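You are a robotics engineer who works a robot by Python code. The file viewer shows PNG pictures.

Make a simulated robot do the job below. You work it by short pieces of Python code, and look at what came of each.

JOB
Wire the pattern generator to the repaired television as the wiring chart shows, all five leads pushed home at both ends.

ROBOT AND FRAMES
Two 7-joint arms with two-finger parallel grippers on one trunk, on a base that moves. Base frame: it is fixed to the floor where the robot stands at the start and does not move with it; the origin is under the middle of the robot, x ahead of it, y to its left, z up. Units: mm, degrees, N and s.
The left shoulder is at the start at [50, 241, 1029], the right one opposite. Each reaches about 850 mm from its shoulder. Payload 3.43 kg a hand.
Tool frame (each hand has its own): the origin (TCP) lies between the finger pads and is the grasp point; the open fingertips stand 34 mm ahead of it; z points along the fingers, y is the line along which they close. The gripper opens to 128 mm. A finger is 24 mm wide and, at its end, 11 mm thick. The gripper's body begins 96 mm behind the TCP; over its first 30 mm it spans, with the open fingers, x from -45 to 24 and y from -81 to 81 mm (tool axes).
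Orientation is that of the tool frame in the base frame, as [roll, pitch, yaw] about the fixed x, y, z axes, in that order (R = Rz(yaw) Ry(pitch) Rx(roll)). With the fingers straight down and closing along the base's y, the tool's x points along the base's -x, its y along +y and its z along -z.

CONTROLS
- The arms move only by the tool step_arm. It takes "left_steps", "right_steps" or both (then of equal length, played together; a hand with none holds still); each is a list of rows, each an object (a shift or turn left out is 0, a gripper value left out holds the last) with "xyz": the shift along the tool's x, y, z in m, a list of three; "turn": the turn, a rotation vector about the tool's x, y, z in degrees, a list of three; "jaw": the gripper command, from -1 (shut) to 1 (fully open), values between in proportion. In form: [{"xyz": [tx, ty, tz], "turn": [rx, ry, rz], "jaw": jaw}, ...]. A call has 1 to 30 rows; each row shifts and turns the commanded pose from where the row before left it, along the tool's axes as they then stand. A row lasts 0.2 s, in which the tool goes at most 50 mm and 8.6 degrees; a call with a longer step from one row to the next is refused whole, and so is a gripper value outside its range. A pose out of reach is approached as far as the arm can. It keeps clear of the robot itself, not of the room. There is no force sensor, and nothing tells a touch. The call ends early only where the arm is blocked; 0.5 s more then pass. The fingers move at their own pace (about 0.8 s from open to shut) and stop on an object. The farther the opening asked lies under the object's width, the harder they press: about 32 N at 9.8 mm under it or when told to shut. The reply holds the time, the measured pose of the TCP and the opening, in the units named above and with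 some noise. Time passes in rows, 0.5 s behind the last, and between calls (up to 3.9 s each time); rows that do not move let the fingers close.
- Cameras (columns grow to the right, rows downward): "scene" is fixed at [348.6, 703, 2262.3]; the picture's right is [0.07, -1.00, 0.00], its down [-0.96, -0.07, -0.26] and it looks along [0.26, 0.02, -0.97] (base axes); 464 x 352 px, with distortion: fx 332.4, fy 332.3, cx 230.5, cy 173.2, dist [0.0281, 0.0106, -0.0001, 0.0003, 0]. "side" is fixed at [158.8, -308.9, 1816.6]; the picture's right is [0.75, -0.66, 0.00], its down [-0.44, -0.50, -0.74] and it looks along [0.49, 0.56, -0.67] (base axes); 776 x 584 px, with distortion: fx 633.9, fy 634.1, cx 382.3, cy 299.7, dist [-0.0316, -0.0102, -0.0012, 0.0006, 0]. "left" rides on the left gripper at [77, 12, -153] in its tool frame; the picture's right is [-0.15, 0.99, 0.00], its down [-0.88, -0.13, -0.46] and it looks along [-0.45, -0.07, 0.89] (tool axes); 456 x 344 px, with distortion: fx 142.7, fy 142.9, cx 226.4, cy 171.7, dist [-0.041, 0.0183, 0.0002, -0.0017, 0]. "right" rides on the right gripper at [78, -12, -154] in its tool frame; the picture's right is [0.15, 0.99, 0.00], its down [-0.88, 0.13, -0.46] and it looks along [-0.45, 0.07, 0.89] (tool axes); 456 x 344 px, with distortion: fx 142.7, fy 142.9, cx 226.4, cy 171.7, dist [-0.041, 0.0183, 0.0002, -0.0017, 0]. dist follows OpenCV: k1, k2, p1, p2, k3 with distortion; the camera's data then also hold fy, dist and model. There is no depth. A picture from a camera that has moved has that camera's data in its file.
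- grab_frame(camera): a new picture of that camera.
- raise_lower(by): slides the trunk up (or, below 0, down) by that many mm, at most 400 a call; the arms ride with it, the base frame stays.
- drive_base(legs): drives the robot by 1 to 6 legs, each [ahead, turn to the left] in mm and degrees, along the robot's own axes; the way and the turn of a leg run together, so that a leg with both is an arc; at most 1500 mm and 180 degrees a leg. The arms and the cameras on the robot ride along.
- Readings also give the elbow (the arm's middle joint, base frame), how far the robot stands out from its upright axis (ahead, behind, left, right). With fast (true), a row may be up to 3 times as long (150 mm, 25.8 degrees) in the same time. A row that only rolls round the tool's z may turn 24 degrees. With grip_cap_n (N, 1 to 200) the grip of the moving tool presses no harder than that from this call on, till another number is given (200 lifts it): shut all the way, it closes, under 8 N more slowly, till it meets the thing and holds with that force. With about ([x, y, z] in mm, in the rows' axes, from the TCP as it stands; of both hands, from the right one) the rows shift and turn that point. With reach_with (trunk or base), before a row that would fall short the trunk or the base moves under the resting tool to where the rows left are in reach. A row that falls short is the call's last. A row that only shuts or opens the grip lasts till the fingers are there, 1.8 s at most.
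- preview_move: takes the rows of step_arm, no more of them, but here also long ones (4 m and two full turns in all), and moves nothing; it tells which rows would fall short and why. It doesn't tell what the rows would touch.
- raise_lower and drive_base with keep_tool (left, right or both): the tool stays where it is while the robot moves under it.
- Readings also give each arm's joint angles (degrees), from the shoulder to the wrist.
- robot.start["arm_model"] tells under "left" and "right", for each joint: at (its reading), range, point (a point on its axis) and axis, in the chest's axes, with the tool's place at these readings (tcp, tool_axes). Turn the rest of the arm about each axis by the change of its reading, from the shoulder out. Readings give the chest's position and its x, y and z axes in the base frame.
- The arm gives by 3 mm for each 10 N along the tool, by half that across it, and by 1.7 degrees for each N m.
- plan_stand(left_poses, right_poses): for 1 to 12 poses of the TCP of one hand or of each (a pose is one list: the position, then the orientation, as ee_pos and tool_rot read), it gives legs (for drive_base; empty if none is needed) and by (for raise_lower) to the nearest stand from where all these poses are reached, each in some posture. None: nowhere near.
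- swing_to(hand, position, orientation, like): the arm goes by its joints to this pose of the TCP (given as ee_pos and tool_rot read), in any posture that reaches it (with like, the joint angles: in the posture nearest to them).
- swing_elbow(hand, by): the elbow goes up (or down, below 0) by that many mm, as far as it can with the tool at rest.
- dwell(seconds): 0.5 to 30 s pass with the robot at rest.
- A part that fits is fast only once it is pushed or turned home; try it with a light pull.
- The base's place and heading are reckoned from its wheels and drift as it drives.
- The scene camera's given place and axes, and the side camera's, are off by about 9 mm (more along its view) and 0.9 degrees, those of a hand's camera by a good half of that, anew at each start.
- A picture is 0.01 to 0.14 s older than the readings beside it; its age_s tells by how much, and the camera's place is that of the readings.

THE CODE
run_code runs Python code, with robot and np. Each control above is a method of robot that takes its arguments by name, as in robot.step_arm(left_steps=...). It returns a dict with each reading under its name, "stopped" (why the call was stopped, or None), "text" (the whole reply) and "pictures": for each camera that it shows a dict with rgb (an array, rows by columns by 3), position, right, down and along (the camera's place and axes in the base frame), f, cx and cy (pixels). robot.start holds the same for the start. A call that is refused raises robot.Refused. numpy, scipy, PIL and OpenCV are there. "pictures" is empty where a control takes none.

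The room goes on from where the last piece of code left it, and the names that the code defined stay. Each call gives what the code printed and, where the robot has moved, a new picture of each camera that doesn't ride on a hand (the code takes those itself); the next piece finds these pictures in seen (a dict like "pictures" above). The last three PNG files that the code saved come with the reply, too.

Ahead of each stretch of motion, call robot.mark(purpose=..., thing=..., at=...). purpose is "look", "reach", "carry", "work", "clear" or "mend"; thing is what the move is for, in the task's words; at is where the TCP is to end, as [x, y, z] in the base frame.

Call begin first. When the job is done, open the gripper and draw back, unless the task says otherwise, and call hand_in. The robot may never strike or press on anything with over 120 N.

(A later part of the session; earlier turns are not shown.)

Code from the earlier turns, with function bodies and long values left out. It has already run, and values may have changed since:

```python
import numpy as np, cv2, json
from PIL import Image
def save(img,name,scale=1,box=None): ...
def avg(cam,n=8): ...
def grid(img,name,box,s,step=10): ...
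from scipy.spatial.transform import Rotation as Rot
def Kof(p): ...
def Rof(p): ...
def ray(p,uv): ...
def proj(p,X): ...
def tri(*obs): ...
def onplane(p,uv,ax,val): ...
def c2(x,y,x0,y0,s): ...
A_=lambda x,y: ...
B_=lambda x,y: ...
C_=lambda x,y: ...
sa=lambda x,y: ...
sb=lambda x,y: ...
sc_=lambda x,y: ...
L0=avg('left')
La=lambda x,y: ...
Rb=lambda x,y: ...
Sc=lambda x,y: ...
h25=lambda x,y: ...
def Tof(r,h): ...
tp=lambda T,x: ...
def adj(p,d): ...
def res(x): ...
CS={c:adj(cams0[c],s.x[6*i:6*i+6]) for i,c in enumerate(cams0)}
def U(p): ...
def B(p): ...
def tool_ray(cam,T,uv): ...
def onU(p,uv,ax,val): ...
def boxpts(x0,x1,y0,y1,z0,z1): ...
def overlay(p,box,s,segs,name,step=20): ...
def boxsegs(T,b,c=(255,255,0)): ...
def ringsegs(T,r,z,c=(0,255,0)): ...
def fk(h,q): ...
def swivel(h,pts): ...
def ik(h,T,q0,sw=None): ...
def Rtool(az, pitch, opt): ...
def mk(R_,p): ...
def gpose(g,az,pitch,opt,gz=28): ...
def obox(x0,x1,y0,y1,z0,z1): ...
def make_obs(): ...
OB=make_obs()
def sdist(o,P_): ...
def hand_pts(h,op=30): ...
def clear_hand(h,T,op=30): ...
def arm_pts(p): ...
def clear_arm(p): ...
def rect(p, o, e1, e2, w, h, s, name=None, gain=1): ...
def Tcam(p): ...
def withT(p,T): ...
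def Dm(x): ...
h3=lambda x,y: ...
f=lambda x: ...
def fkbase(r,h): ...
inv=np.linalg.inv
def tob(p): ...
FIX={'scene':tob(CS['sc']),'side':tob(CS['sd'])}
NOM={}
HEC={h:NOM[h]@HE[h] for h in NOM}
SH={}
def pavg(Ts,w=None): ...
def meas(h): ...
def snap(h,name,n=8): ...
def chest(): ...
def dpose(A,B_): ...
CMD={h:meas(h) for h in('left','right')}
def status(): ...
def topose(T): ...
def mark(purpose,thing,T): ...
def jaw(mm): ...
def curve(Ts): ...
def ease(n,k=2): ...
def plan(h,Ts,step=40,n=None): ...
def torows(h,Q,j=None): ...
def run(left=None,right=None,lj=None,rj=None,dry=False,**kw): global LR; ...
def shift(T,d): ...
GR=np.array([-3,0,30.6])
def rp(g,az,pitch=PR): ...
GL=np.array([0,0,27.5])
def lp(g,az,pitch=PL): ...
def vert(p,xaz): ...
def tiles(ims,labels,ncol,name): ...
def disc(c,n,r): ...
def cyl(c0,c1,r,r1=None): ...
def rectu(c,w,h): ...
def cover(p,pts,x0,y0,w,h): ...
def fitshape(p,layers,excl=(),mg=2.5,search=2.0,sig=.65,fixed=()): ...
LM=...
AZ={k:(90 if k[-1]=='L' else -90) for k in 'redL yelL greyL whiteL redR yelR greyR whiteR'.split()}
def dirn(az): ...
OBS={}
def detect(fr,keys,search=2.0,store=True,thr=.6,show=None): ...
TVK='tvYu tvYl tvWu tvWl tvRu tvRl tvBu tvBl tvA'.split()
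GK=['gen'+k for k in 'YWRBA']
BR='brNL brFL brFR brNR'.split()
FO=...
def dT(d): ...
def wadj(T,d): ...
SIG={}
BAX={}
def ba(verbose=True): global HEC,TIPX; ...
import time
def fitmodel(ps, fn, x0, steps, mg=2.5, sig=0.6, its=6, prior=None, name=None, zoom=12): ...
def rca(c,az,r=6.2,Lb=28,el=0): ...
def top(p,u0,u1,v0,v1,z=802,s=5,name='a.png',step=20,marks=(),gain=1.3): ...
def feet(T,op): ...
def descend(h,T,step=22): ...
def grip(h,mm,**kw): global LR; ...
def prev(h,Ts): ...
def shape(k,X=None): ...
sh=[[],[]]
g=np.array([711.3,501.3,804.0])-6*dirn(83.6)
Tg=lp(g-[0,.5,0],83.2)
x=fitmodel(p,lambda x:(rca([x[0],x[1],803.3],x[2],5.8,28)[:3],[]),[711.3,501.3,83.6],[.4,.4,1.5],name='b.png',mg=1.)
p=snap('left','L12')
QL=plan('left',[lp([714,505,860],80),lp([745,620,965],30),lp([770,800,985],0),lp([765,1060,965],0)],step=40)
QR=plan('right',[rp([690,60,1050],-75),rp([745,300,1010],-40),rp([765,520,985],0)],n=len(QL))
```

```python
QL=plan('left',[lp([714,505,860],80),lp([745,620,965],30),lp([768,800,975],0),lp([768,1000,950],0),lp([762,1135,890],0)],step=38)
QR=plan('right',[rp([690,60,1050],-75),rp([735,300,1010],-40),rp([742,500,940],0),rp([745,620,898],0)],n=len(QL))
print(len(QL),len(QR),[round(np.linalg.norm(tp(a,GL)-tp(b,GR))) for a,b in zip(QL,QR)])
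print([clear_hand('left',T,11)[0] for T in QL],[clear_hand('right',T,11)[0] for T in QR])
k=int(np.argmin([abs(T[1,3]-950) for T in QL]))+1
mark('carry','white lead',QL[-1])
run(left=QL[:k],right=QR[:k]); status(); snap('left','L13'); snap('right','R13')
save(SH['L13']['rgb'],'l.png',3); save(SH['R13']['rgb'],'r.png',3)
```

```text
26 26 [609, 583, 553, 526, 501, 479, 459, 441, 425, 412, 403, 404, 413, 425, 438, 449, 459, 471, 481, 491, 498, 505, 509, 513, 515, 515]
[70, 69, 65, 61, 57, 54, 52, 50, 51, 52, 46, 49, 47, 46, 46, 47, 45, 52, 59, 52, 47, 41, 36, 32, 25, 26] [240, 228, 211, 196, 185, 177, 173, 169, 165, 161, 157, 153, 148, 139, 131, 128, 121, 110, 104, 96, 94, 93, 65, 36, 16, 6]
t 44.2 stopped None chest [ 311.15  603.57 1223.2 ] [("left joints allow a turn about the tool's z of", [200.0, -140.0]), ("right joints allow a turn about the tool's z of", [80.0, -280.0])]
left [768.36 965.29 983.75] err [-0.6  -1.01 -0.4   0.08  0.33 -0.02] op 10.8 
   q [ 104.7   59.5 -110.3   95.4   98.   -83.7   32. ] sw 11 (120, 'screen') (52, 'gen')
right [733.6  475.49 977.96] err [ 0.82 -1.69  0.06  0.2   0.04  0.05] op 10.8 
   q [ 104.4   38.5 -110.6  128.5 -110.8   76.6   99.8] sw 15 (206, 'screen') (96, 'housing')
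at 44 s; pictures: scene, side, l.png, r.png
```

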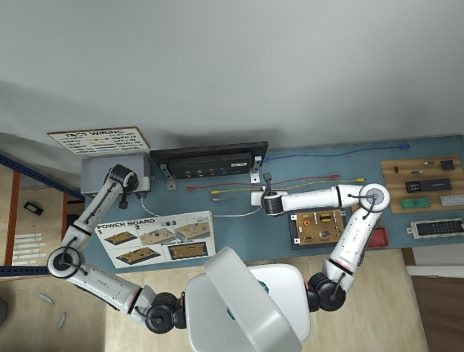

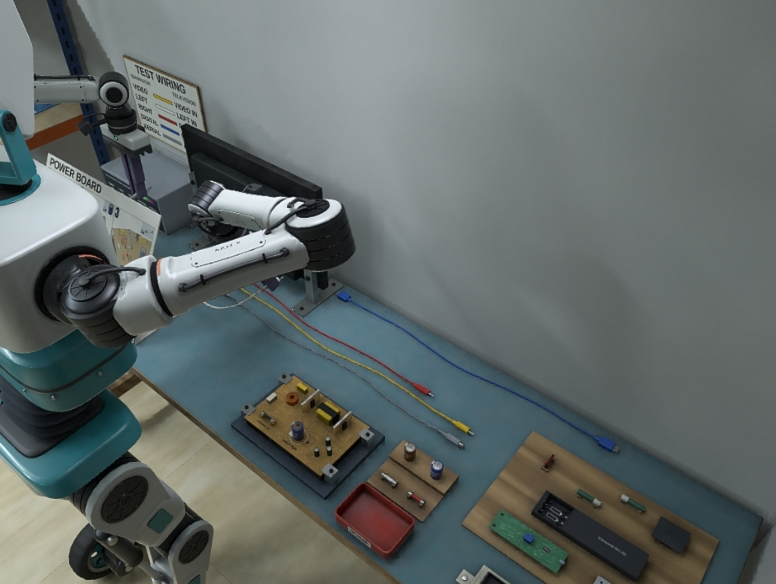

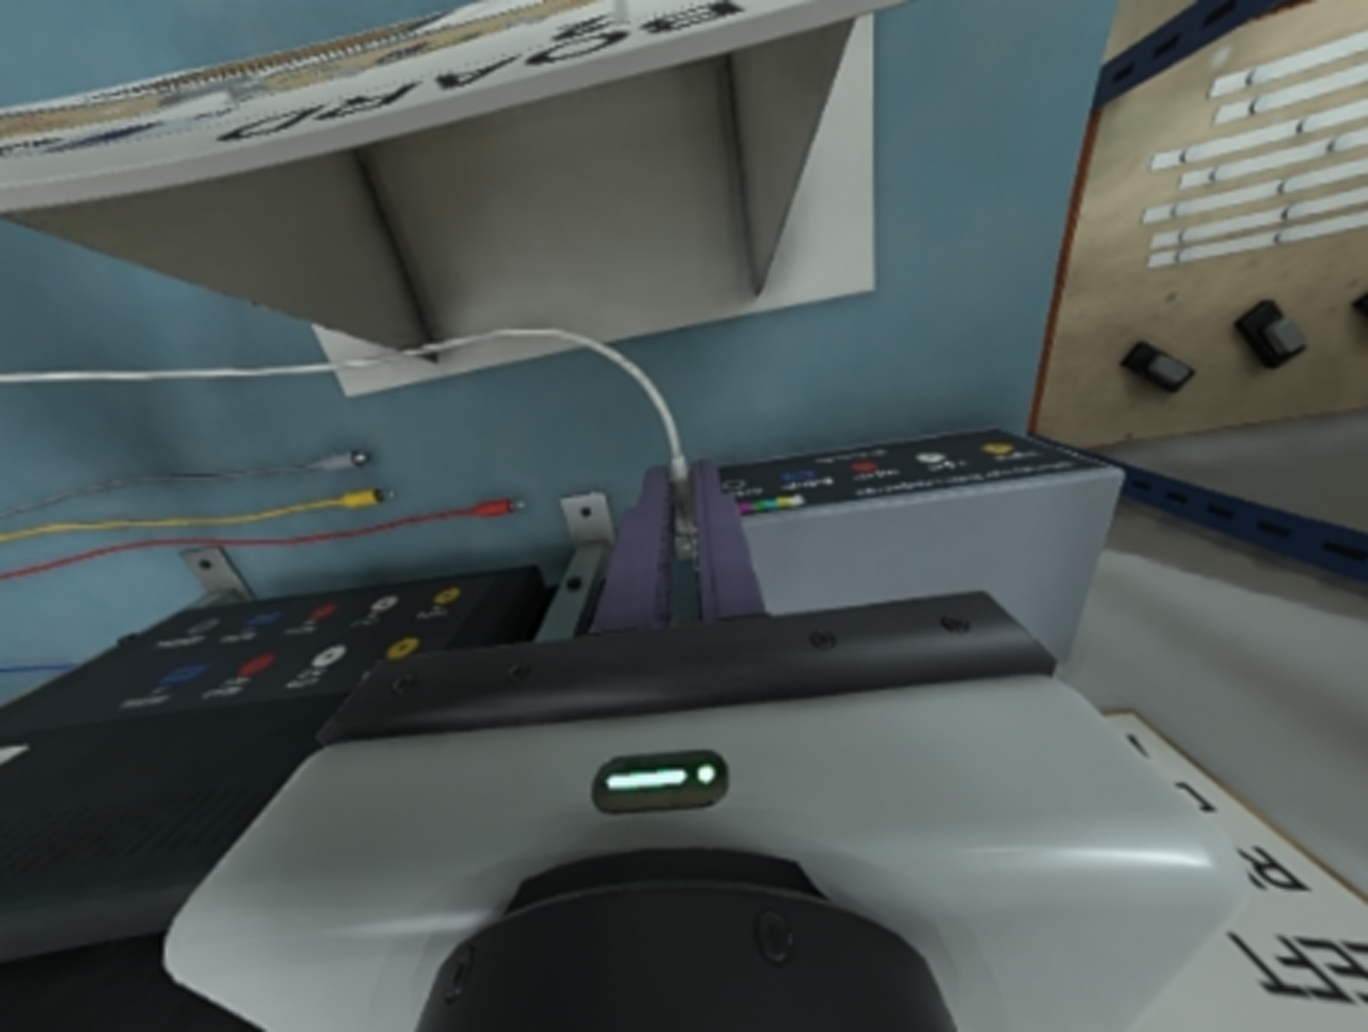

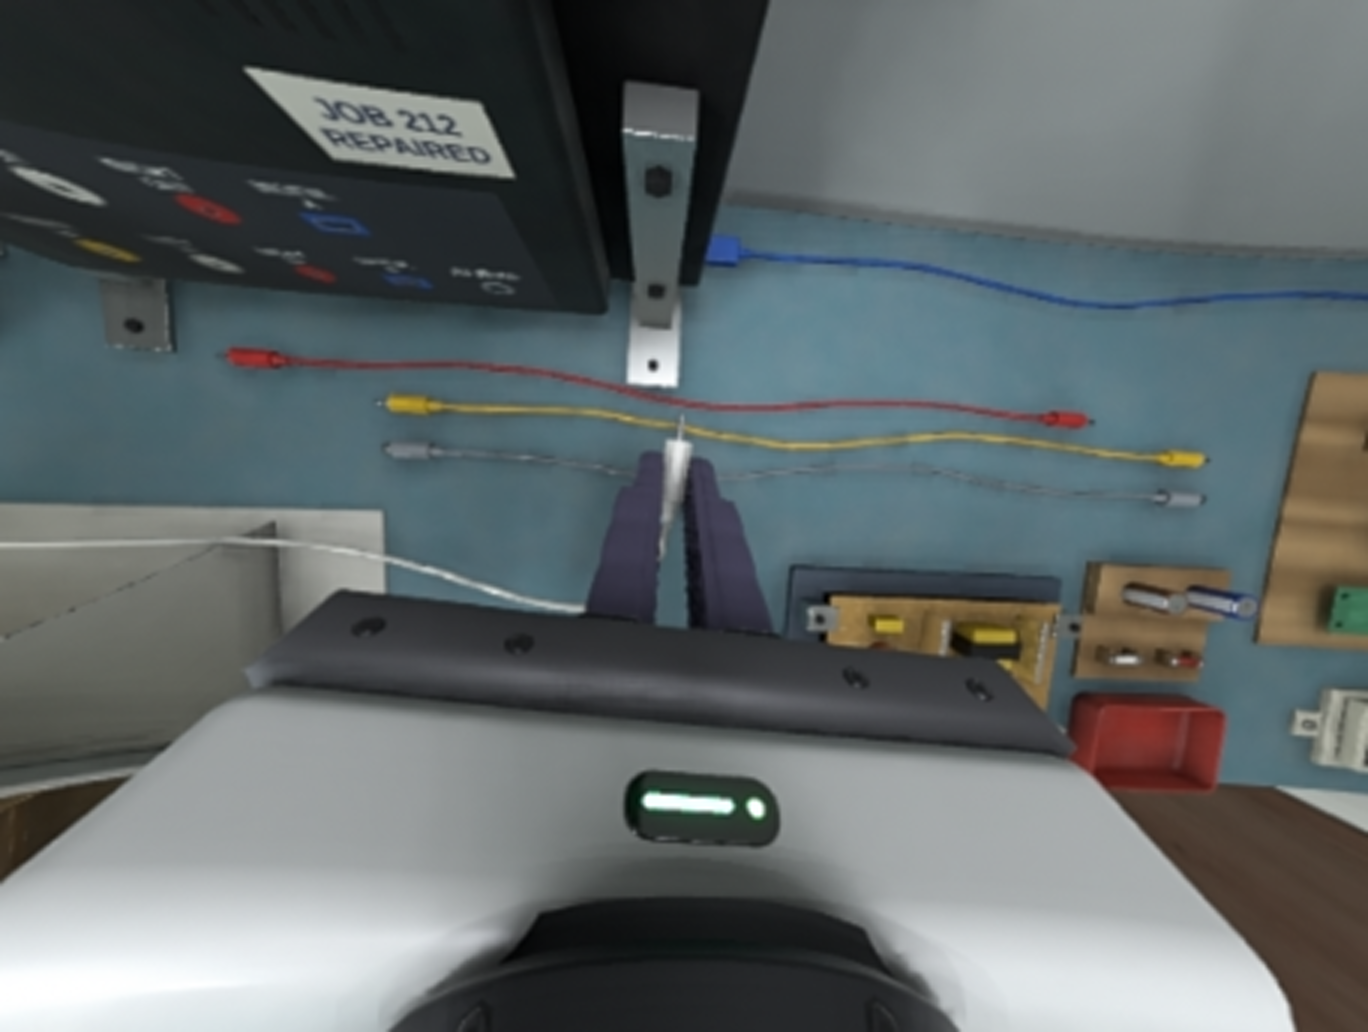

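```python
for i,k in enumerate(GK):
    LM[k]=tri((SH['L13'],h3(*[(998,449),(931,458),(865,467),(799,476),(734,484)][i])),(SH['L3'],OBS.get(('L3',k),proj(SH['L3'],LM[k]))))[0]; print(k,LM[k])
for k in GK: LM[k]=onplane(SH['L13'],proj(SH['L13'],LM[k]),0,813)
sh=[[],[]]
for k in GK: OBS.pop(('L3',k),None)
detect('L13',GK+TVK[1:]+['footL','footR','screwL','yelL','redL'],show=sh); detect('R13',TVK[1:]+['footL','footR','screwR','screwR2','redL','yelL','redR','yelR','brFL','brFR'],show=sh)
detect('L3',GK[:3],show=sh,search=1); detect('R3',GK[:3],show=sh,search=1.4)
tiles(sh[0],sh[1],10,'a.png')
a=rect(SH['R13'],[848.2,820,990],[0,-1,0],[0,0,-1],290,130,4,gain=1.6); b=rect(SH['L13'],[813,1240,920],[0,-1,0],[0,0,-1],290,130,4,gain=1.6)
Image.fromarray(np.vstack([a,b])).save('b.png')
```

```text
genY [ 809.15 1187.69  853.33]
genW [ 808.28 1141.12  850.53]
genR [ 814.25 1096.27  844.2 ]
genB [ 813.91 1047.98  837.97]
genA [815.71 998.22 836.24]
at 44 s; pictures: a.png, b.png
```

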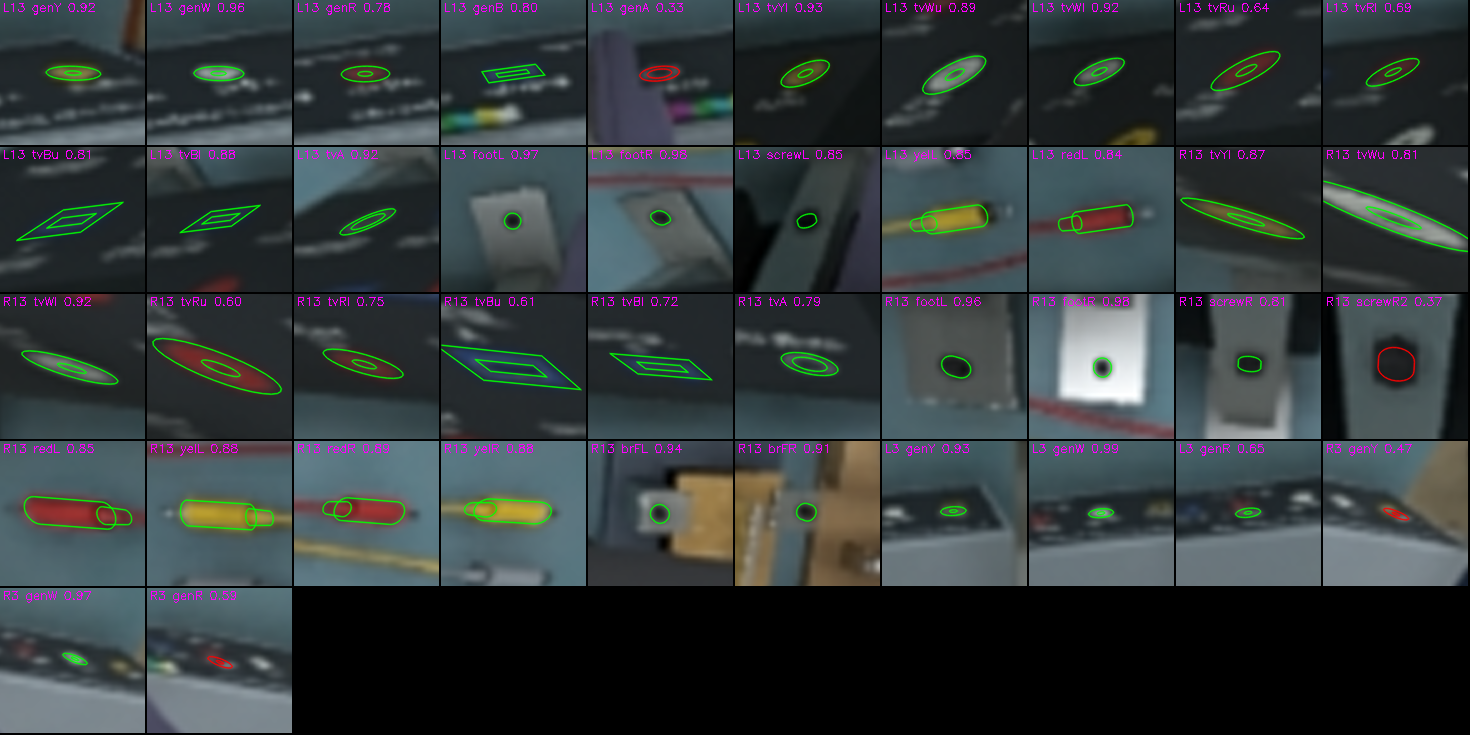

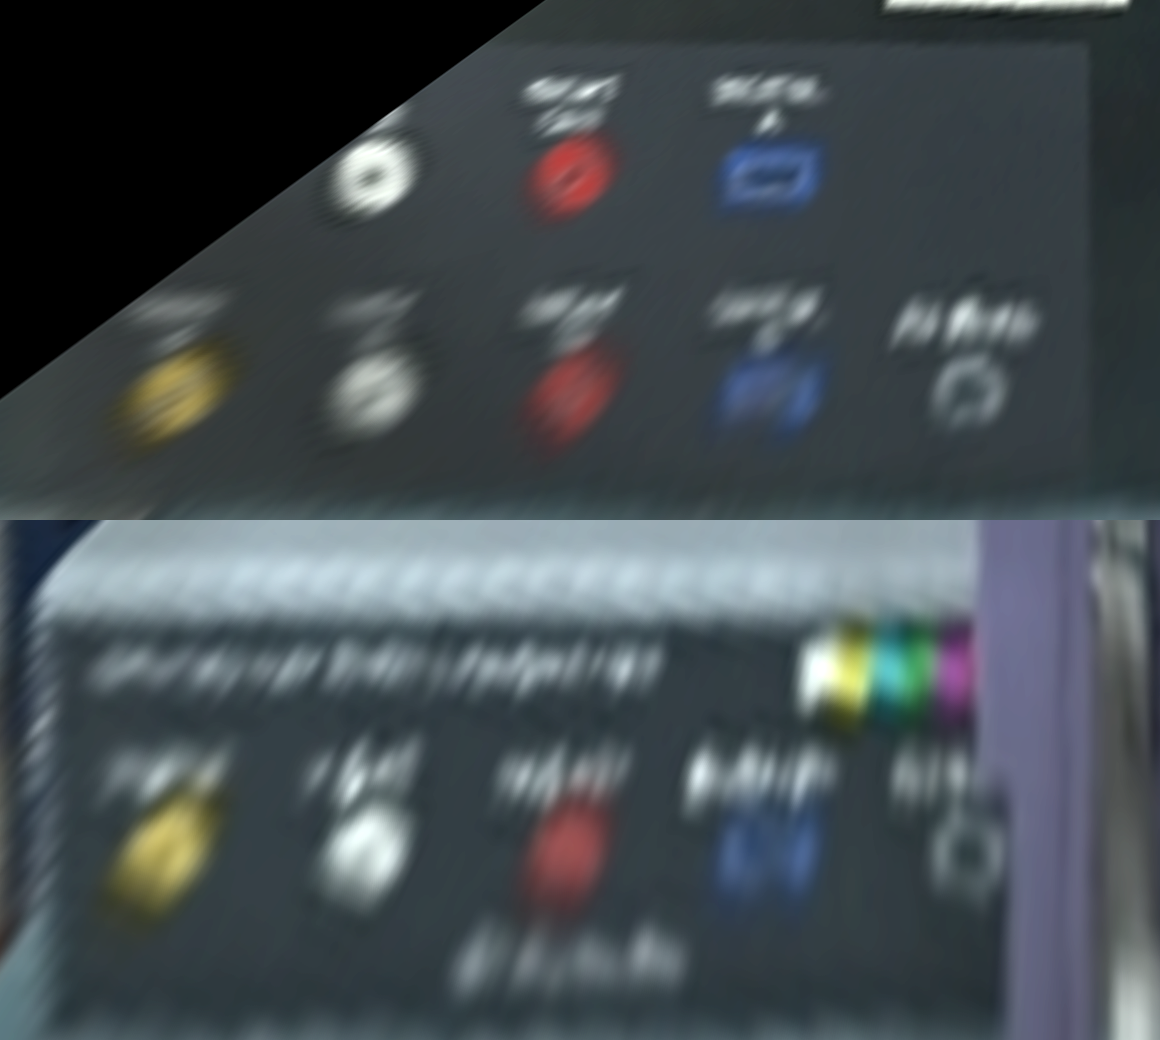

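```python
from scipy.sparse import lil_matrix
PRI={'whiteR':(2,805.2,.7),'yelR':(2,805.2,.7)}
def ba(verbose=True,only=None):
    global HEC,TIPX
    frs=[f for f in SH if SH[f]['h'] in NOM and any(g==f for g,k in OBS)]; ks=sorted({k for f,k in OBS}); fi={f:i for i,f in enumerate(frs)}; ki={k:i for i,k in enumerate(ks)}
    by={}
    for (f,k),uv in OBS.items(): by.setdefault(f,[]).append((ki[k],uv,SIG.get((f,k),.3 if(k in AZ or k[:5]=='screw') else .2)))
    by={f:(np.array([a[0] for a in v]),np.array([a[1] for a in v]),np.array([a[2] for a in v])) for f,v in by.items()}
    n0=25; n1=n0+6*len(frs); X0=np.array([LM[k] for k in ks]); F0={'side':Tcam(tob(CS['sd'])),'scene':Tcam(tob(CS['sc']))}; off={'left':0,'right':6,'side':12,'scene':18}
    def camT(f,x):
        h=SH[f]['h']; g=x[off[h]:off[h]+6]
        return wadj(F0[h],g) if h in F0 else wadj(SH[f]['T'],x[n0+6*fi[f]:n0+6*fi[f]+6])@NOM[h]@dT(g)
    def rf(f,x):
        i,uv,sg=by[f]; X=X0[i]+x[n1:].reshape(-1,3)[i]; return ((np.atleast_2d(proj(withT(SH[f],camT(f,x)),X))-uv)/sg[:,None]).ravel()
    idx=lambda names:[ki[k] for k in names if k in ki]
    def rfo(x): return np.concatenate([(proj(withT(L0,NOM[h]@dT(x[off[h]:off[h]+6])),[11+x[24],y,34])-uv)/.5 for h,(y,),uv in FO])
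    def rlin(x):
        X=X0+x[n1:].reshape(-1,3)
        r=[(x[:12].reshape(2,6)/[3.5,3.5,6,.35,.35,.35]).ravel(),(x[12:24].reshape(2,6)/[6,6,6,.4,.4,.4]).ravel(),x[24:25],(x[n0:n1].reshape(-1,6)/[.5,.5,.5,.08,.08,.08]).ravel(),x[n1:]/30]
        for grp in('tvYl tvWl tvRl tvBl tvA','tvYu tvWu tvRu tvBu',' '.join(GK),'redL yelL whiteL redR yelR whiteR','footL footR',' '.join(BR)):
            i=idx(grp.split())
            if len(i)>1: r.append((X[i,2]-X[i,2].mean())/(.3 if 'red' in grp else .1))
        for a,b in zip(TVK[0:8:2],TVK[1:8:2]):
            if a in ki and b in ki: r.append((X[ki[a],:2]-X[ki[b],:2])/.1)
        for grp in(['tvYl','tvWl','tvRl','tvBl','tvA'],GK):
            i=idx(grp)
            if len(i)>2: r.append((np.diff(X[i,:2],2,axis=0)/.1).ravel())
        r.append([(X[ki[k],a]-v)/s for k,(a,v,s) in PRI.items()])
        return np.concatenate(r)
    x=np.zeros(n1+X0.size); x[:25]=BAX.get('g',0)
    for f,i in fi.items(): x[n0+6*i:n0+6*i+6]=BAX.get(f,0)
    N=len(x); E=np.eye(N); rl=rlin(x); JL=np.array([rlin(x+e)-rl for e in E]).T
    for it in range(7):
        R_=[];J=[]
        for f in by:
            r0=rf(f,x); Jf=np.zeros((len(r0),N)); h=SH[f]['h']; cols=list(range(off[h],off[h]+6))+(list(range(n0+6*fi[f],n0+6*fi[f]+6)) if f in fi else [])
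            for c in cols: Jf[:,c]=(rf(f,x+E[c]*1e-3)-r0)/1e-3
            for a in range(3):
                y=x.copy(); y[n1+a::3]+=1e-3; d=(rf(f,y)-r0)/1e-3
                for m,i in enumerate(by[f][0]): Jf[2*m:2*m+2,n1+3*i+a]=d[2*m:2*m+2]
            w=(1+r0**2)**-.5; R_.append(r0*w); J.append(Jf*w[:,None])
        r0=rfo(x); Jf=np.zeros((len(r0),N))
        for c in list(range(12))+[24]: Jf[:,c]=(rfo(x+E[c]*1e-3)-r0)/1e-3
        R_=np.concatenate(R_+[r0,rlin(x)]); J=np.vstack(J+[Jf,JL]); Hs=J.T@J; x=x-np.linalg.solve(Hs,J.T@R_)
    sd=np.sqrt(np.diag(np.linalg.inv(Hs))); BAX['g']=x[:25]; TIPX=11+x[24]; HEC={h:NOM[h]@dT(x[off[h]:off[h]+6]) for h in NOM}
    for h in F0: FIX[h]=withT(FIX[h],wadj(F0[h],x[off[h]:off[h]+6]))
    for f in SH:
        h=SH[f]['h']; SH[f]=withT(SH[f],camT(f,x) if f in by else(Tcam(FIX[h]) if h in F0 else SH[f]['T']@HEC[h]))
    for f,i in fi.items(): BAX[f]=x[n0+6*i:n0+6*i+6]
    for k,i in ki.items(): LM[k]=X0[i]+x[n1+3*i:n1+3*i+3]
    print('cost',round(R_@R_/2,1),len(R_))
    if verbose:
        for h in HEC: print(h,HEC[h][:3,3],x[off[h]:off[h]+6],'sd',sd[off[h]:off[h]+6])
        for f in frs[-4:]: print(f,BAX[f],'rms',np.sqrt(np.mean([(proj(SH[f],LM[k])-uv)**2 for (g,k),uv in OBS.items() if g==f])).round(2))
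        for k,i in ki.items():
            if k in(only or GK+['tvYl','tvWl','tvRl','tvBl','tvA','whiteR']): print(k,LM[k],sd[n1+3*i:n1+3*i+3])
    print('outliers',[(f,k,(proj(SH[f],LM[k])-uv).round(1).tolist()) for (f,k),uv in OBS.items() if np.abs(proj(SH[f],LM[k])-uv).max()>.7])
OBS['L13','genA']=np.array(h3(734,484)); SIG['L13','genA']=.5
t0=time.time(); ba(); print(time.time()-t0)
for nm,o in dict(TR=[('L5',h3(648,0)),],).items(): pass
print('signTR',tri((SH['L8'],h25(458,24)),(SH['L3'],h3(185,451)),(SH['S0'],Sc(806,428))),'signTL',tri((SH['L8'],h25(676,492)),(SH['L4'],h3(868,480)),(SH['L3'],h3(699,370)),(SH['S0'],Sc(242,116))))
for uv in[(0,213),(400,133),(860,17)]: print(onplane(SH['L13'],h3(*uv),2,1056))
print('genTFL',tri((SH['L13'],h3(1122,469)),(SH['L3'],h3(797,477)),(SH['S0'],sa(88,1015))))
```

```text
cost 43.5 534
left [  81.04   12.24 -162.07] [ 0.04  0.49 -9.94  0.3  -0.3   0.01] sd [0.44 0.54 0.72 0.08 0.07 0.06]
right [  76.35  -10.44 -155.35] [ 0.9   2.36 -0.65 -0.09  0.77  0.05] sd [0.36 0.55 0.62 0.08 0.06 0.07]
L9 [-0.1   0.24 -0.19  0.05  0.01 -0.02] rms 0.1
L10 [ 0.04  0.24  0.2   0.01 -0.01  0.01] rms 0.24
L13 [ 0.18  0.4  -0.09  0.   -0.03  0.02] rms 0.23
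R13 [-0.37  0.14  0.34  0.02  0.02 -0.01] rms 0.19
genA [807.58 997.43 852.7 ] [0.91 0.65 1.62]
genB [ 807.61 1045.16  852.7 ] [0.82 0.6  1.62]
genR [ 807.62 1092.88  852.7 ] [0.79 0.69 1.61]
genW [ 807.63 1140.61  852.7 ] [0.81 0.86 1.61]
genY [ 807.64 1188.32  852.7 ] [0.88 1.08 1.61]
tvA [848.57 578.58 891.38] [0.36 0.36 0.61]
tvBl [848.51 628.56 891.4 ] [0.33 0.33 0.61]
tvRl [848.44 678.54 891.44] [0.33 0.32 0.6 ]
tvWl [848.37 728.54 891.41] [0.34 0.32 0.6 ]
tvYl [848.3  778.56 891.38] [0.37 0.34 0.6 ]
whiteR [733.84 201.75 805.03] [0.46 0.57 0.49]
outliers [('R3', 'whiteR', [0.7, 0.2]), ('S0', 'redL', [-0.4, -0.7]), ('S0', 'redR', [-0.4, -0.8]), ('L13', 'tvRl', [0.7, -0.5]), ('L3', 'genY', [0.1, -0.9]), ('L3', 'genR', [-1.1, -1.6])]
0.8528311252593994
signTR (array([ 664.61,  697.24, 1060.56]), array([0.32, 0.26, 0.27])) signTL (array([ 649.73, 1115.5 , 1061.3 ]), array([3.54, 0.9 , 3.1 , 0.33]))
[ 659.62  860.08 1056.  ]
[ 656.86  933.62 1056.  ]
[ 654.61 1011.56 1056.  ]
genTFL (array([ 809.78, 1223.25,  909.54]), array([0.69, 0.06, 0.74]))
at 44 s; pictures: none, as the robot has not moved
```

```python
OB['gen']=obox(808,960,965,1224,796,910); OB['housing']=obox(848,880,516,836,860,1066)
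OBS.pop(('L3','genR')); OBS.pop(('L3','genY'))
QL=plan('left',[lp([765,1070,935],0),lp([764,1128,868],0)],step=30)
QR=plan('right',[rp([768,612,898],0)],n=len(QL))
print([round(np.linalg.norm(tp(a,GL)-tp(b,GR))) for a,b in zip(QL,QR)],[clear_hand('left',T,11)[0] for T in QL],[clear_hand('right',T,11)[0] for T in QR])
mark('carry','white lead',QL[-1])
run(left=QL,right=QR); status(); snap('left','L14'); snap('right','R14')
save(SH['L14']['rgb'],'l.png',3); save(SH['R14']['rgb'],'r.png',3)
a=rect(SH['R14'],[848.4,820,990],[0,-1,0],[0,0,-1],290,130,4,gain=1.6); b=rect(SH['L14'],[808,1240,920],[0,-1,0],[0,0,-1],290,130,4,gain=1.6)
Image.fromarray(np.vstack([a,b])).save('b.png')
```

```text
[495, 502, 511, 517, 520, 521, 520, 518, 517] [49, 48, 44, 40, 35, 32, 22, 16, 17] [91, 87, 83, 79, 71, 53, 36, 28, 25]
t 46.5 stopped None chest [ 311.58  603.7  1227.3 ] [("left joints allow a turn about the tool's z of", [170.0, -170.0]), ("right joints allow a turn about the tool's z of", [110.0, -280.0])]
left [ 763.41 1127.02  894.54] err [-1.55 -0.98 -0.94  0.04  0.3  -0.01] op 10.8 
   q [  92.8   66.4 -112.6   73.5   97.2  -73.4    3.8] sw 17 (58, 'sign') (16, 'sign')
right [759.4  610.48 927.38] err [ 0.08 -1.52 -0.12 -0.08  0.03  0.05] op 10.8 
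   q [  94.5   12.3 -109.3  106.4 -113.7   74.6  102. ] sw 15 (76, 'sign') (26, 'sign')
at 46 s; pictures: scene, side, l.png, r.png, b.png
```

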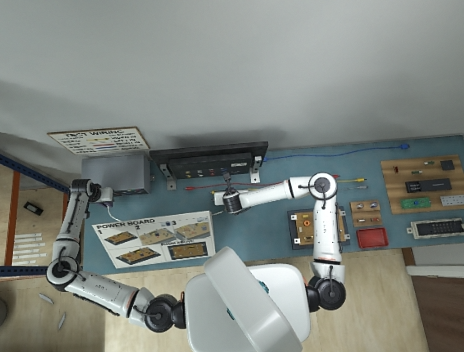

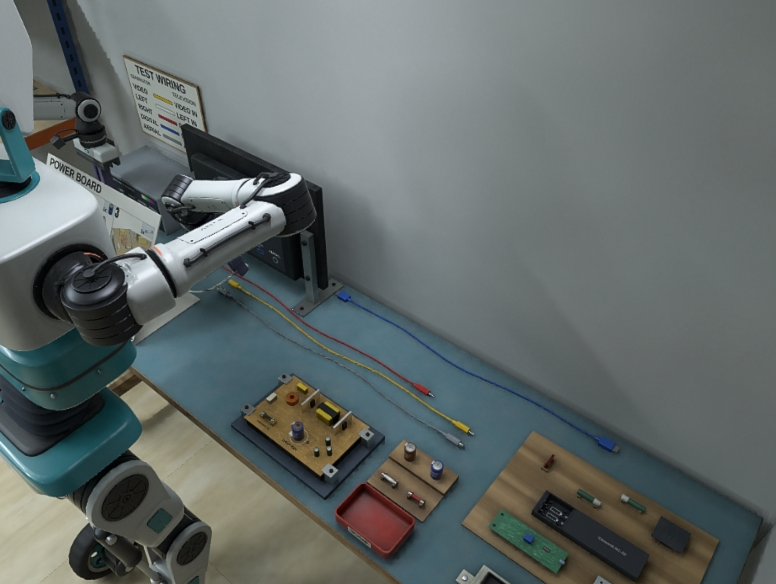

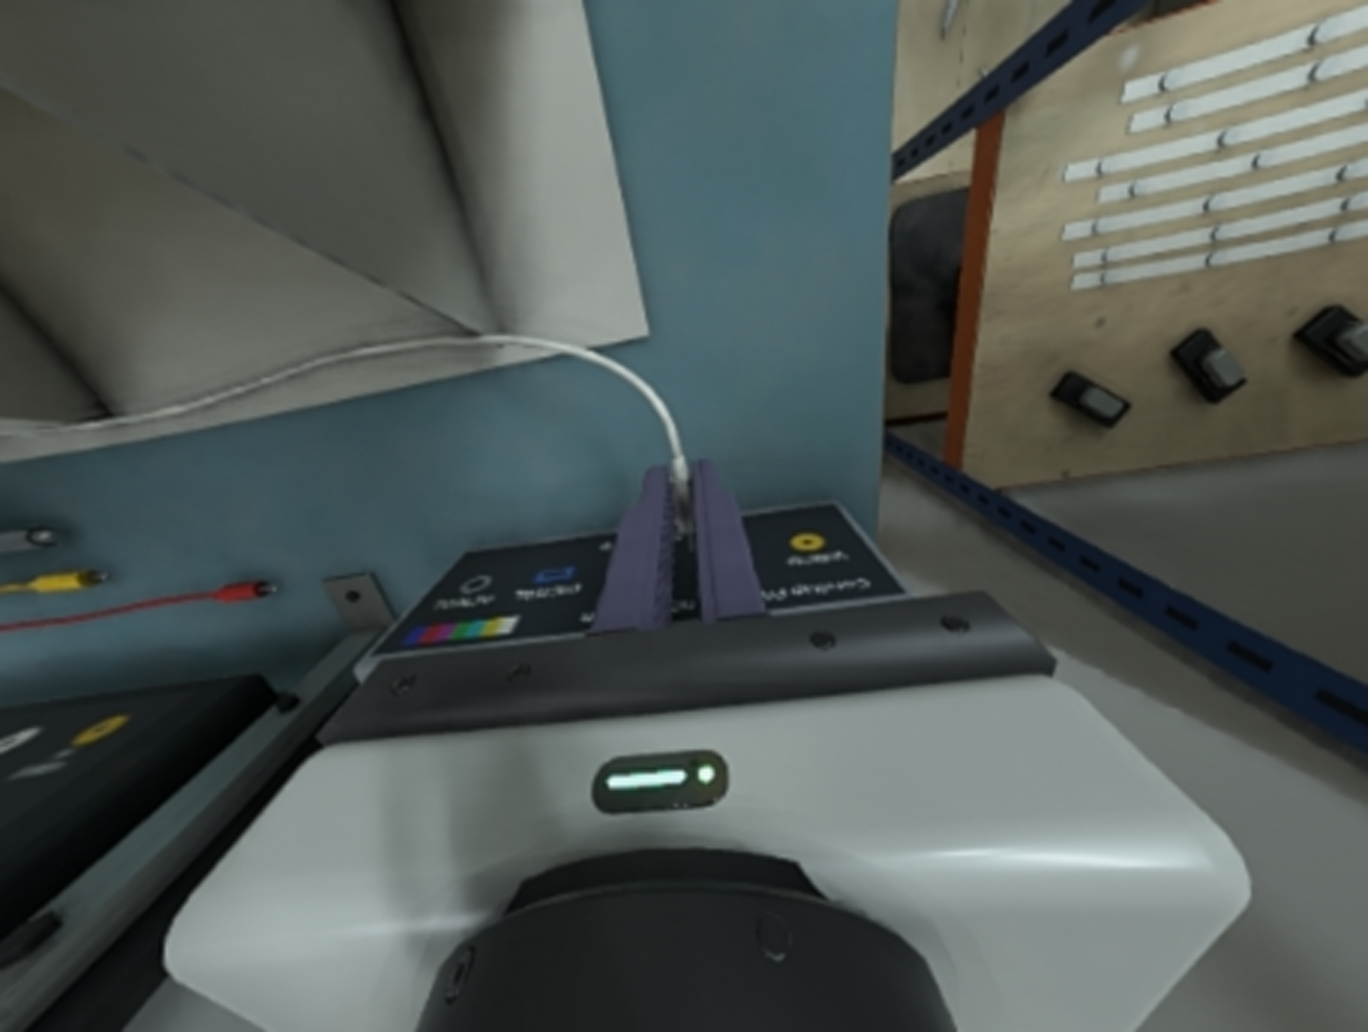

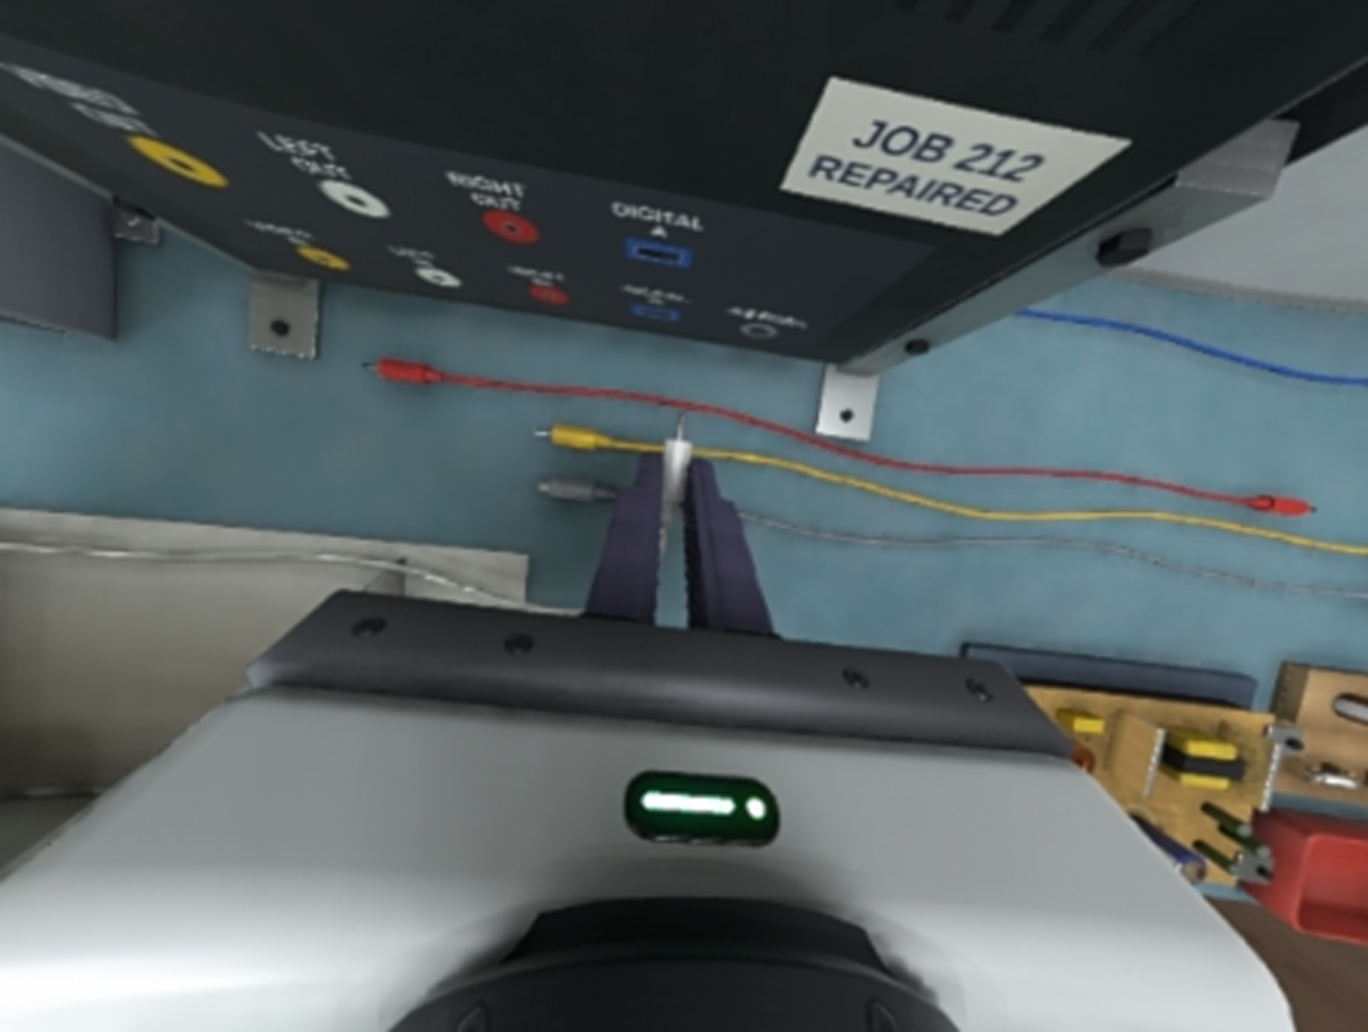

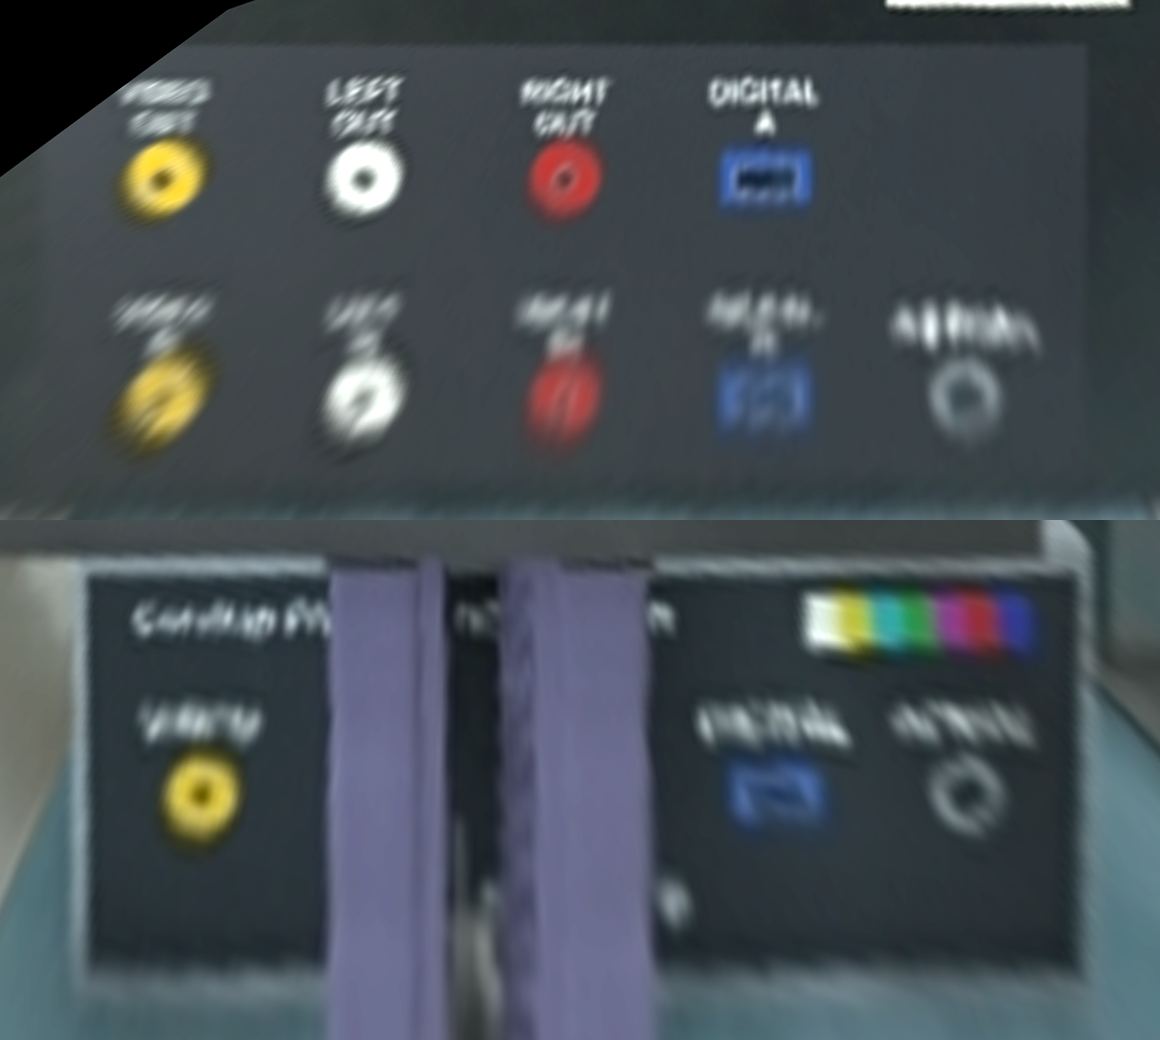

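```python
def shape(k,X=None):
    X=LM[k] if X is None else X
    if k[:2]=='tv' or k[:3]=='gen':
        ex=[rectu(X+[0,0,22],50,22)]
        if 'B' in k: return [rectu(X,22,14),rectu(X,15,6)],ex
        if k[-1]=='A': return [disc(X,[1,0,0],8.6),disc(X,[1,0,0],5)],ex
        return [disc(X,[1,0,0],9.2),disc(X,[1,0,0],2.6)],ex
    if k in AZ:
        d=dirn(AZ[k]); return [cyl(X-14*d,X-23*d,3.8,3.2),cyl(X-14*d,X+14*d,5.8)],[cyl(X+16*d,X+30*d,3),cyl(X-25*d,X-40*d,4)]
    n=[1,0,0] if k[:5]=='screw' else [0,0,1]; n=np.array(n,float)
    return [cyl(X-n,X+n,4.4)],[]
sh=[[],[]]
detect('L14',['genY','genB','genA','tvYl','footL','yelL','redL'],show=sh,search=1.4); detect('R14',TVK+['footL','footR','screwR','redL','yelL','redR','brFR'],show=sh,search=1.4)
detect('L13',GK[:4]+TVK[1:],search=.7); detect('R13',TVK[1:],search=.7); detect('L11',['footR','whiteL2'],show=sh,search=1.4); detect('L12',['footR'],show=sh,search=1.4); detect('R7','redR brFR brNR'.split(),show=sh,search=1.4)
OBS.pop(('S8','whiteL2'),None); PRI['whiteL2']=(2,805.2,.7)
tiles(sh[0],sh[1],10,'a.png'); ba(only=GK+['tvYl','tvWl','tvRl','tvBl','tvA','whiteR','whiteL2'])
def tcamera(p): return withT(p,HEC[p['h']])       # picture in tool axes
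def truepose(f): return Tcam(SH[f])@inv(HEC[SH[f]['h']])
for f,k in(('L11','whiteL2'),('R6','whiteR')):
    T=truepose(f); print(f,T[:3,3],tp(inv(T),LM[k]),T[:3,:3].T@dirn(AZ[k]))
ims=[cv2.resize(np.ascontiguousarray(SH[f]['rgb'][y:y+45,212:242]),None,fx=12,fy=12,interpolation=cv2.INTER_CUBIC) for f,y in(('L11',145),('L12',145),('L13',145),('L14',145),('R6',132),('R7',132),('R13',132),('R14',132))]
tiles(ims,'L11 L12 L13 L14 R6 R7 R13 R14'.split(),4,'b.png')
```

```text
cost 49.1 617
left [  81.25   12.26 -162.1 ] [  0.03   0.32 -10.06   0.27  -0.28   0.02] sd [0.39 0.46 0.65 0.07 0.06 0.06]
right [  76.58  -10.55 -155.44] [ 0.83  2.18 -0.84 -0.13  0.78  0.07] sd [0.32 0.46 0.57 0.07 0.05 0.06]
L13 [ 0.17  0.49 -0.11  0.01 -0.03  0.02] rms 0.17
R13 [-0.38  0.11  0.18  0.03  0.01 -0.01] rms 0.19
L14 [-0.01 -0.18  0.12  0.01 -0.02 -0.01] rms 0.62
R14 [-0.01 -0.04  0.21 -0.04  0.02 -0.03] rms 0.33
genA [808.08 997.66 851.41] [0.6  0.55 1.02]
genB [ 808.06 1045.6   851.43] [0.58 0.44 1.02]
genR [ 808.05 1093.55  851.43] [0.59 0.43 1.02]
genW [ 808.03 1141.51  851.43] [0.61 0.52 1.02]
genY [ 808.   1189.48  851.42] [0.67 0.67 1.03]
tvA [848.52 578.63 891.14] [0.29 0.3  0.55]
tvBl [848.49 628.6  891.14] [0.27 0.28 0.55]
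tvRl [848.47 678.57 891.18] [0.27 0.27 0.54]
tvWl [848.45 728.57 891.18] [0.28 0.28 0.54]
tvYl [848.42 778.57 891.12] [0.3  0.3  0.54]
whiteL2 [711.93 502.93 805.18] [0.48 0.6  0.69]
whiteR [733.72 201.84 805.08] [0.43 0.54 0.48]
outliers [('R3', 'whiteR', [0.8, 0.2]), ('S0', 'redL', [-0.4, -0.8]), ('S0', 'redR', [-0.3, -0.8]), ('L14', 'redL', [-2.2, 0.7]), ('R14', 'redR', [1.7, 0.5])]
L11 [711.85 496.3  833.32] [-7.52  0.72 27.91] [-1.    0.01 -0.03]
R6 [734.67 217.79 836.02] [ 3.15  0.89 34.67] [ 0.93 -0.01  0.38]
at 46 s; pictures: a.png, b.png
```

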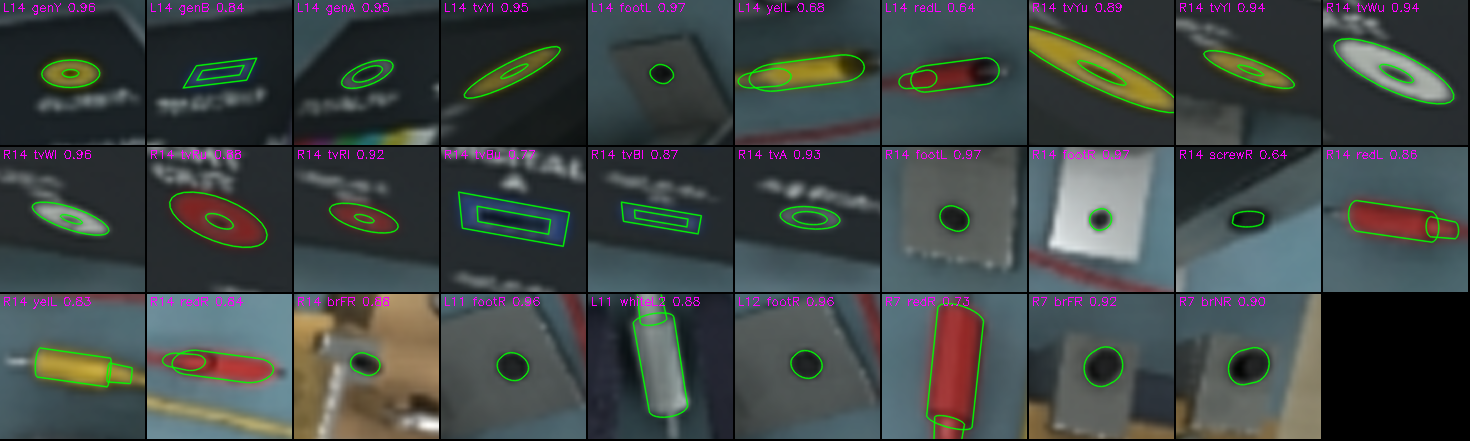

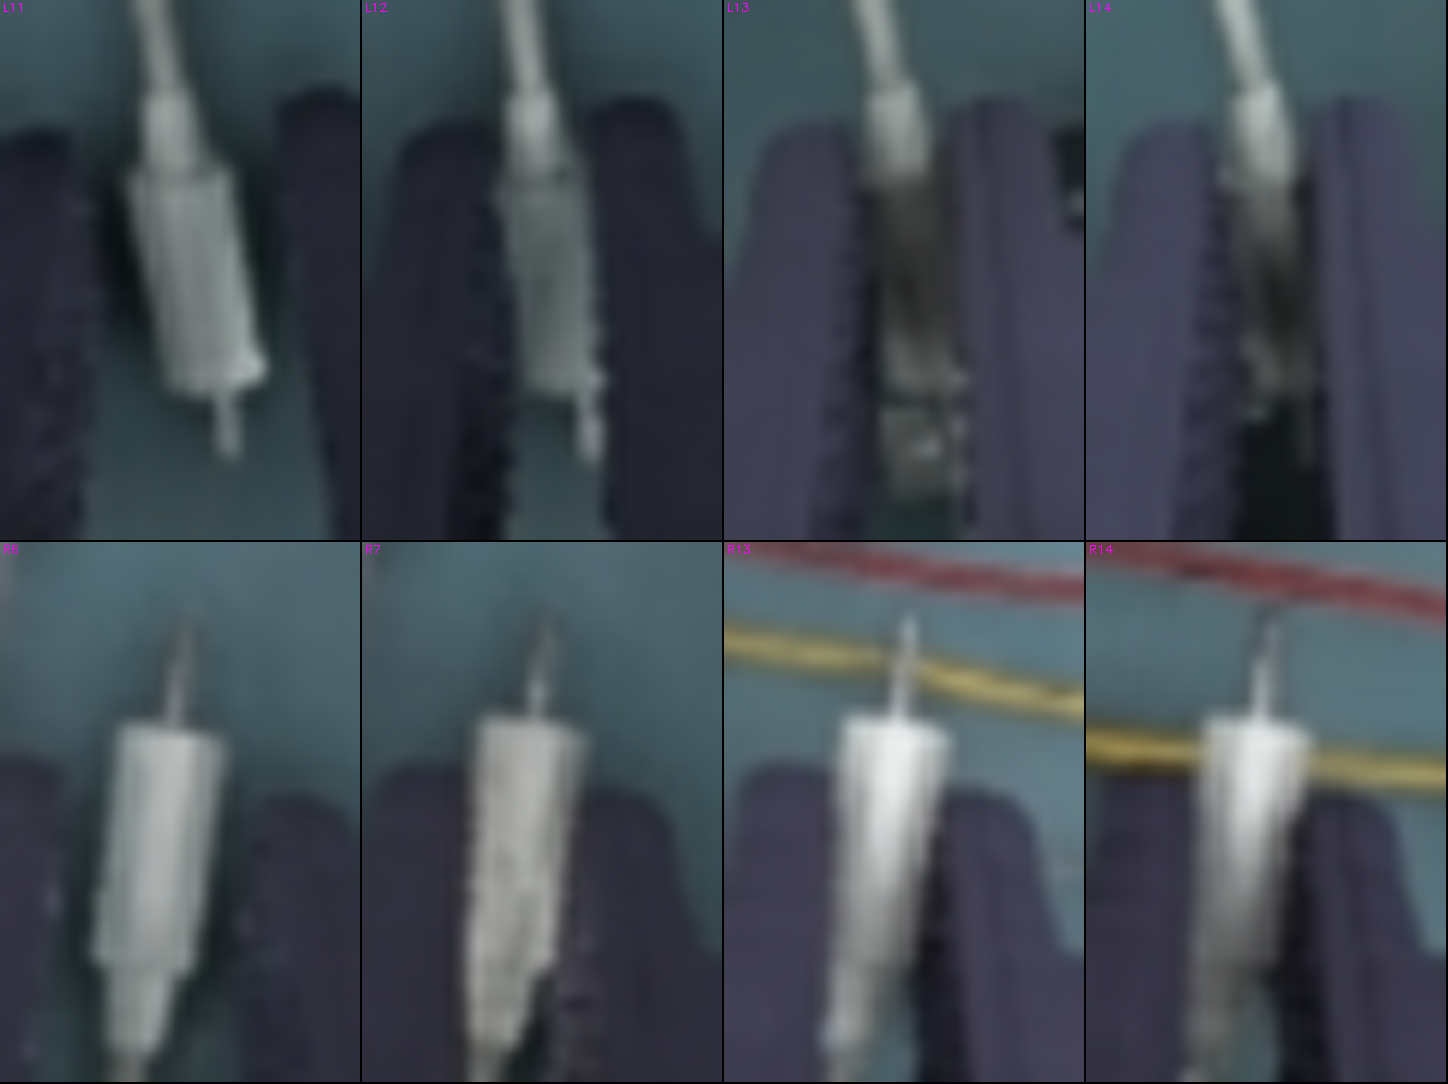

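```python
for k in[('L14','redL'),('R14','redR'),('R3','whiteR'),('S0','redL'),('S0','redR')]: OBS.pop(k,None)
def tip_from(f,uv,z=805.2): return tp(inv(truepose(f)),onplane(SH[f],uv,2,z))
tl=tip_from('L12',(230.5,183.0)); tr=tip_from('R7',(227.0,138.0)); print('tips',tl,tr, 'front R',tip_from('R7',(225.7,146.2)),'R6',tip_from('R6',(227.0,138.3)))
def flatdir(f,az):
    d=truepose(f)[:3,:3].T@dirn(az); d[1]=0; return d/np.linalg.norm(d)
IH={'left':dict(tip=tl,d=flatdir('L12',83.6)),'right':dict(tip=tr,d=flatdir('R7',-90.4))}; print(IH)
def inspose(h,tip,roll=0):
    d=IH[h]['d']; y=np.array([0,1. if h=='left' else -1.,0]); A=np.c_[d,y,np.cross(d,y)]
    R_=Rot.from_euler('x',roll,degrees=True).as_matrix()@A.T; return mk(R_,np.array(tip,float)-R_@IH[h]['tip'])
Tp=inspose('left',LM['genW']-[3,0,0]); print(Tp,clear_hand('left',Tp,11))
bias=dpose(CMD['left'],truepose('L14')); print('bias',bias)
mark('carry','white lead',Tp)
run(left=descend('left',wadj(Tp,-bias*.7),10)); status(); p=snap('left','L15')
def locate(f,keys,search=1.4):
    sh=[[],[]]; detect(f,keys,show=sh,search=search,thr=.75); ba(False); T=truepose(f); h=SH[f]['h']
    print(f,[k for g,k in OBS if g==f],'adj',BAX.get(f),'tip',tp(T,IH[h]['tip']),'dir',T[:3,:3]@IH[h]['d']); return sh
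sh=locate('L15',['genY','genR','genB','genA','footL','tvYl']); print(LM['genW']); tiles(sh[0],sh[1],8,'b.png')
grid(p['rgb'],'a.png',(170,140,300,210),10,10)
```

```text
tips [-33.92   0.4   27.77] [28.15  0.36 44.34] front R [17.43  0.1  39.98] R6 [27.69  0.44 44.5 ]
{'left': {'tip': array([-33.92,   0.4 ,  27.77]), 'd': array([-1.  ,  0.  , -0.03])}, 'right': {'tip': array([28.15,  0.36, 44.34]), 'd': array([0.93, 0.  , 0.38])}}
[[  -1.      0.     -0.03  771.92]
 [   0.      1.      0.   1141.11]
 [   0.03    0.     -1.    880.17]
 [   0.      0.      0.      1.  ]] (24, 'gen')
bias [-1.56 -1.16 -0.82  0.05  0.28 -0.03]
t 47.7 stopped None chest [ 311.4   603.83 1227.3 ] [("left joints allow a turn about the tool's z of", [170.0, -170.0])]
left [ 773.03 1140.02  880.26] err [ 0.02 -1.91 -0.49 -0.1  -0.19  0.02] op 10.7 
   q [  89.9   64.5 -111.9   67.9   98.7  -70.9    0. ] sw 19 (50, 'sign') (23, 'gen')
right [759.29 610.6  927.77] err [-0.03 -1.4   0.28 -0.07  0.02  0.05] op 10.8 
   q [  94.5   12.3 -109.3  106.4 -113.6   74.6  102. ] sw 15 (76, 'sign') (26, 'sign')
cost 45.4 623
outliers [('R3', 'redR', [-0.7, 0.1]), ('R6', 'whiteR', [-0.1, 0.8]), ('R13', 'redL', [-1.0, 0.1])]
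L15 ['genY', 'genB', 'genA', 'footL', 'tvYl'] adj [ 0.11  0.37  0.14  0.01 -0.01 -0.  ] tip [ 806.44 1140.75  851.89] dir [1.   0.   0.01]
[ 807.82 1141.23  851.34]
at 48 s; pictures: scene, side, b.png, a.png
```

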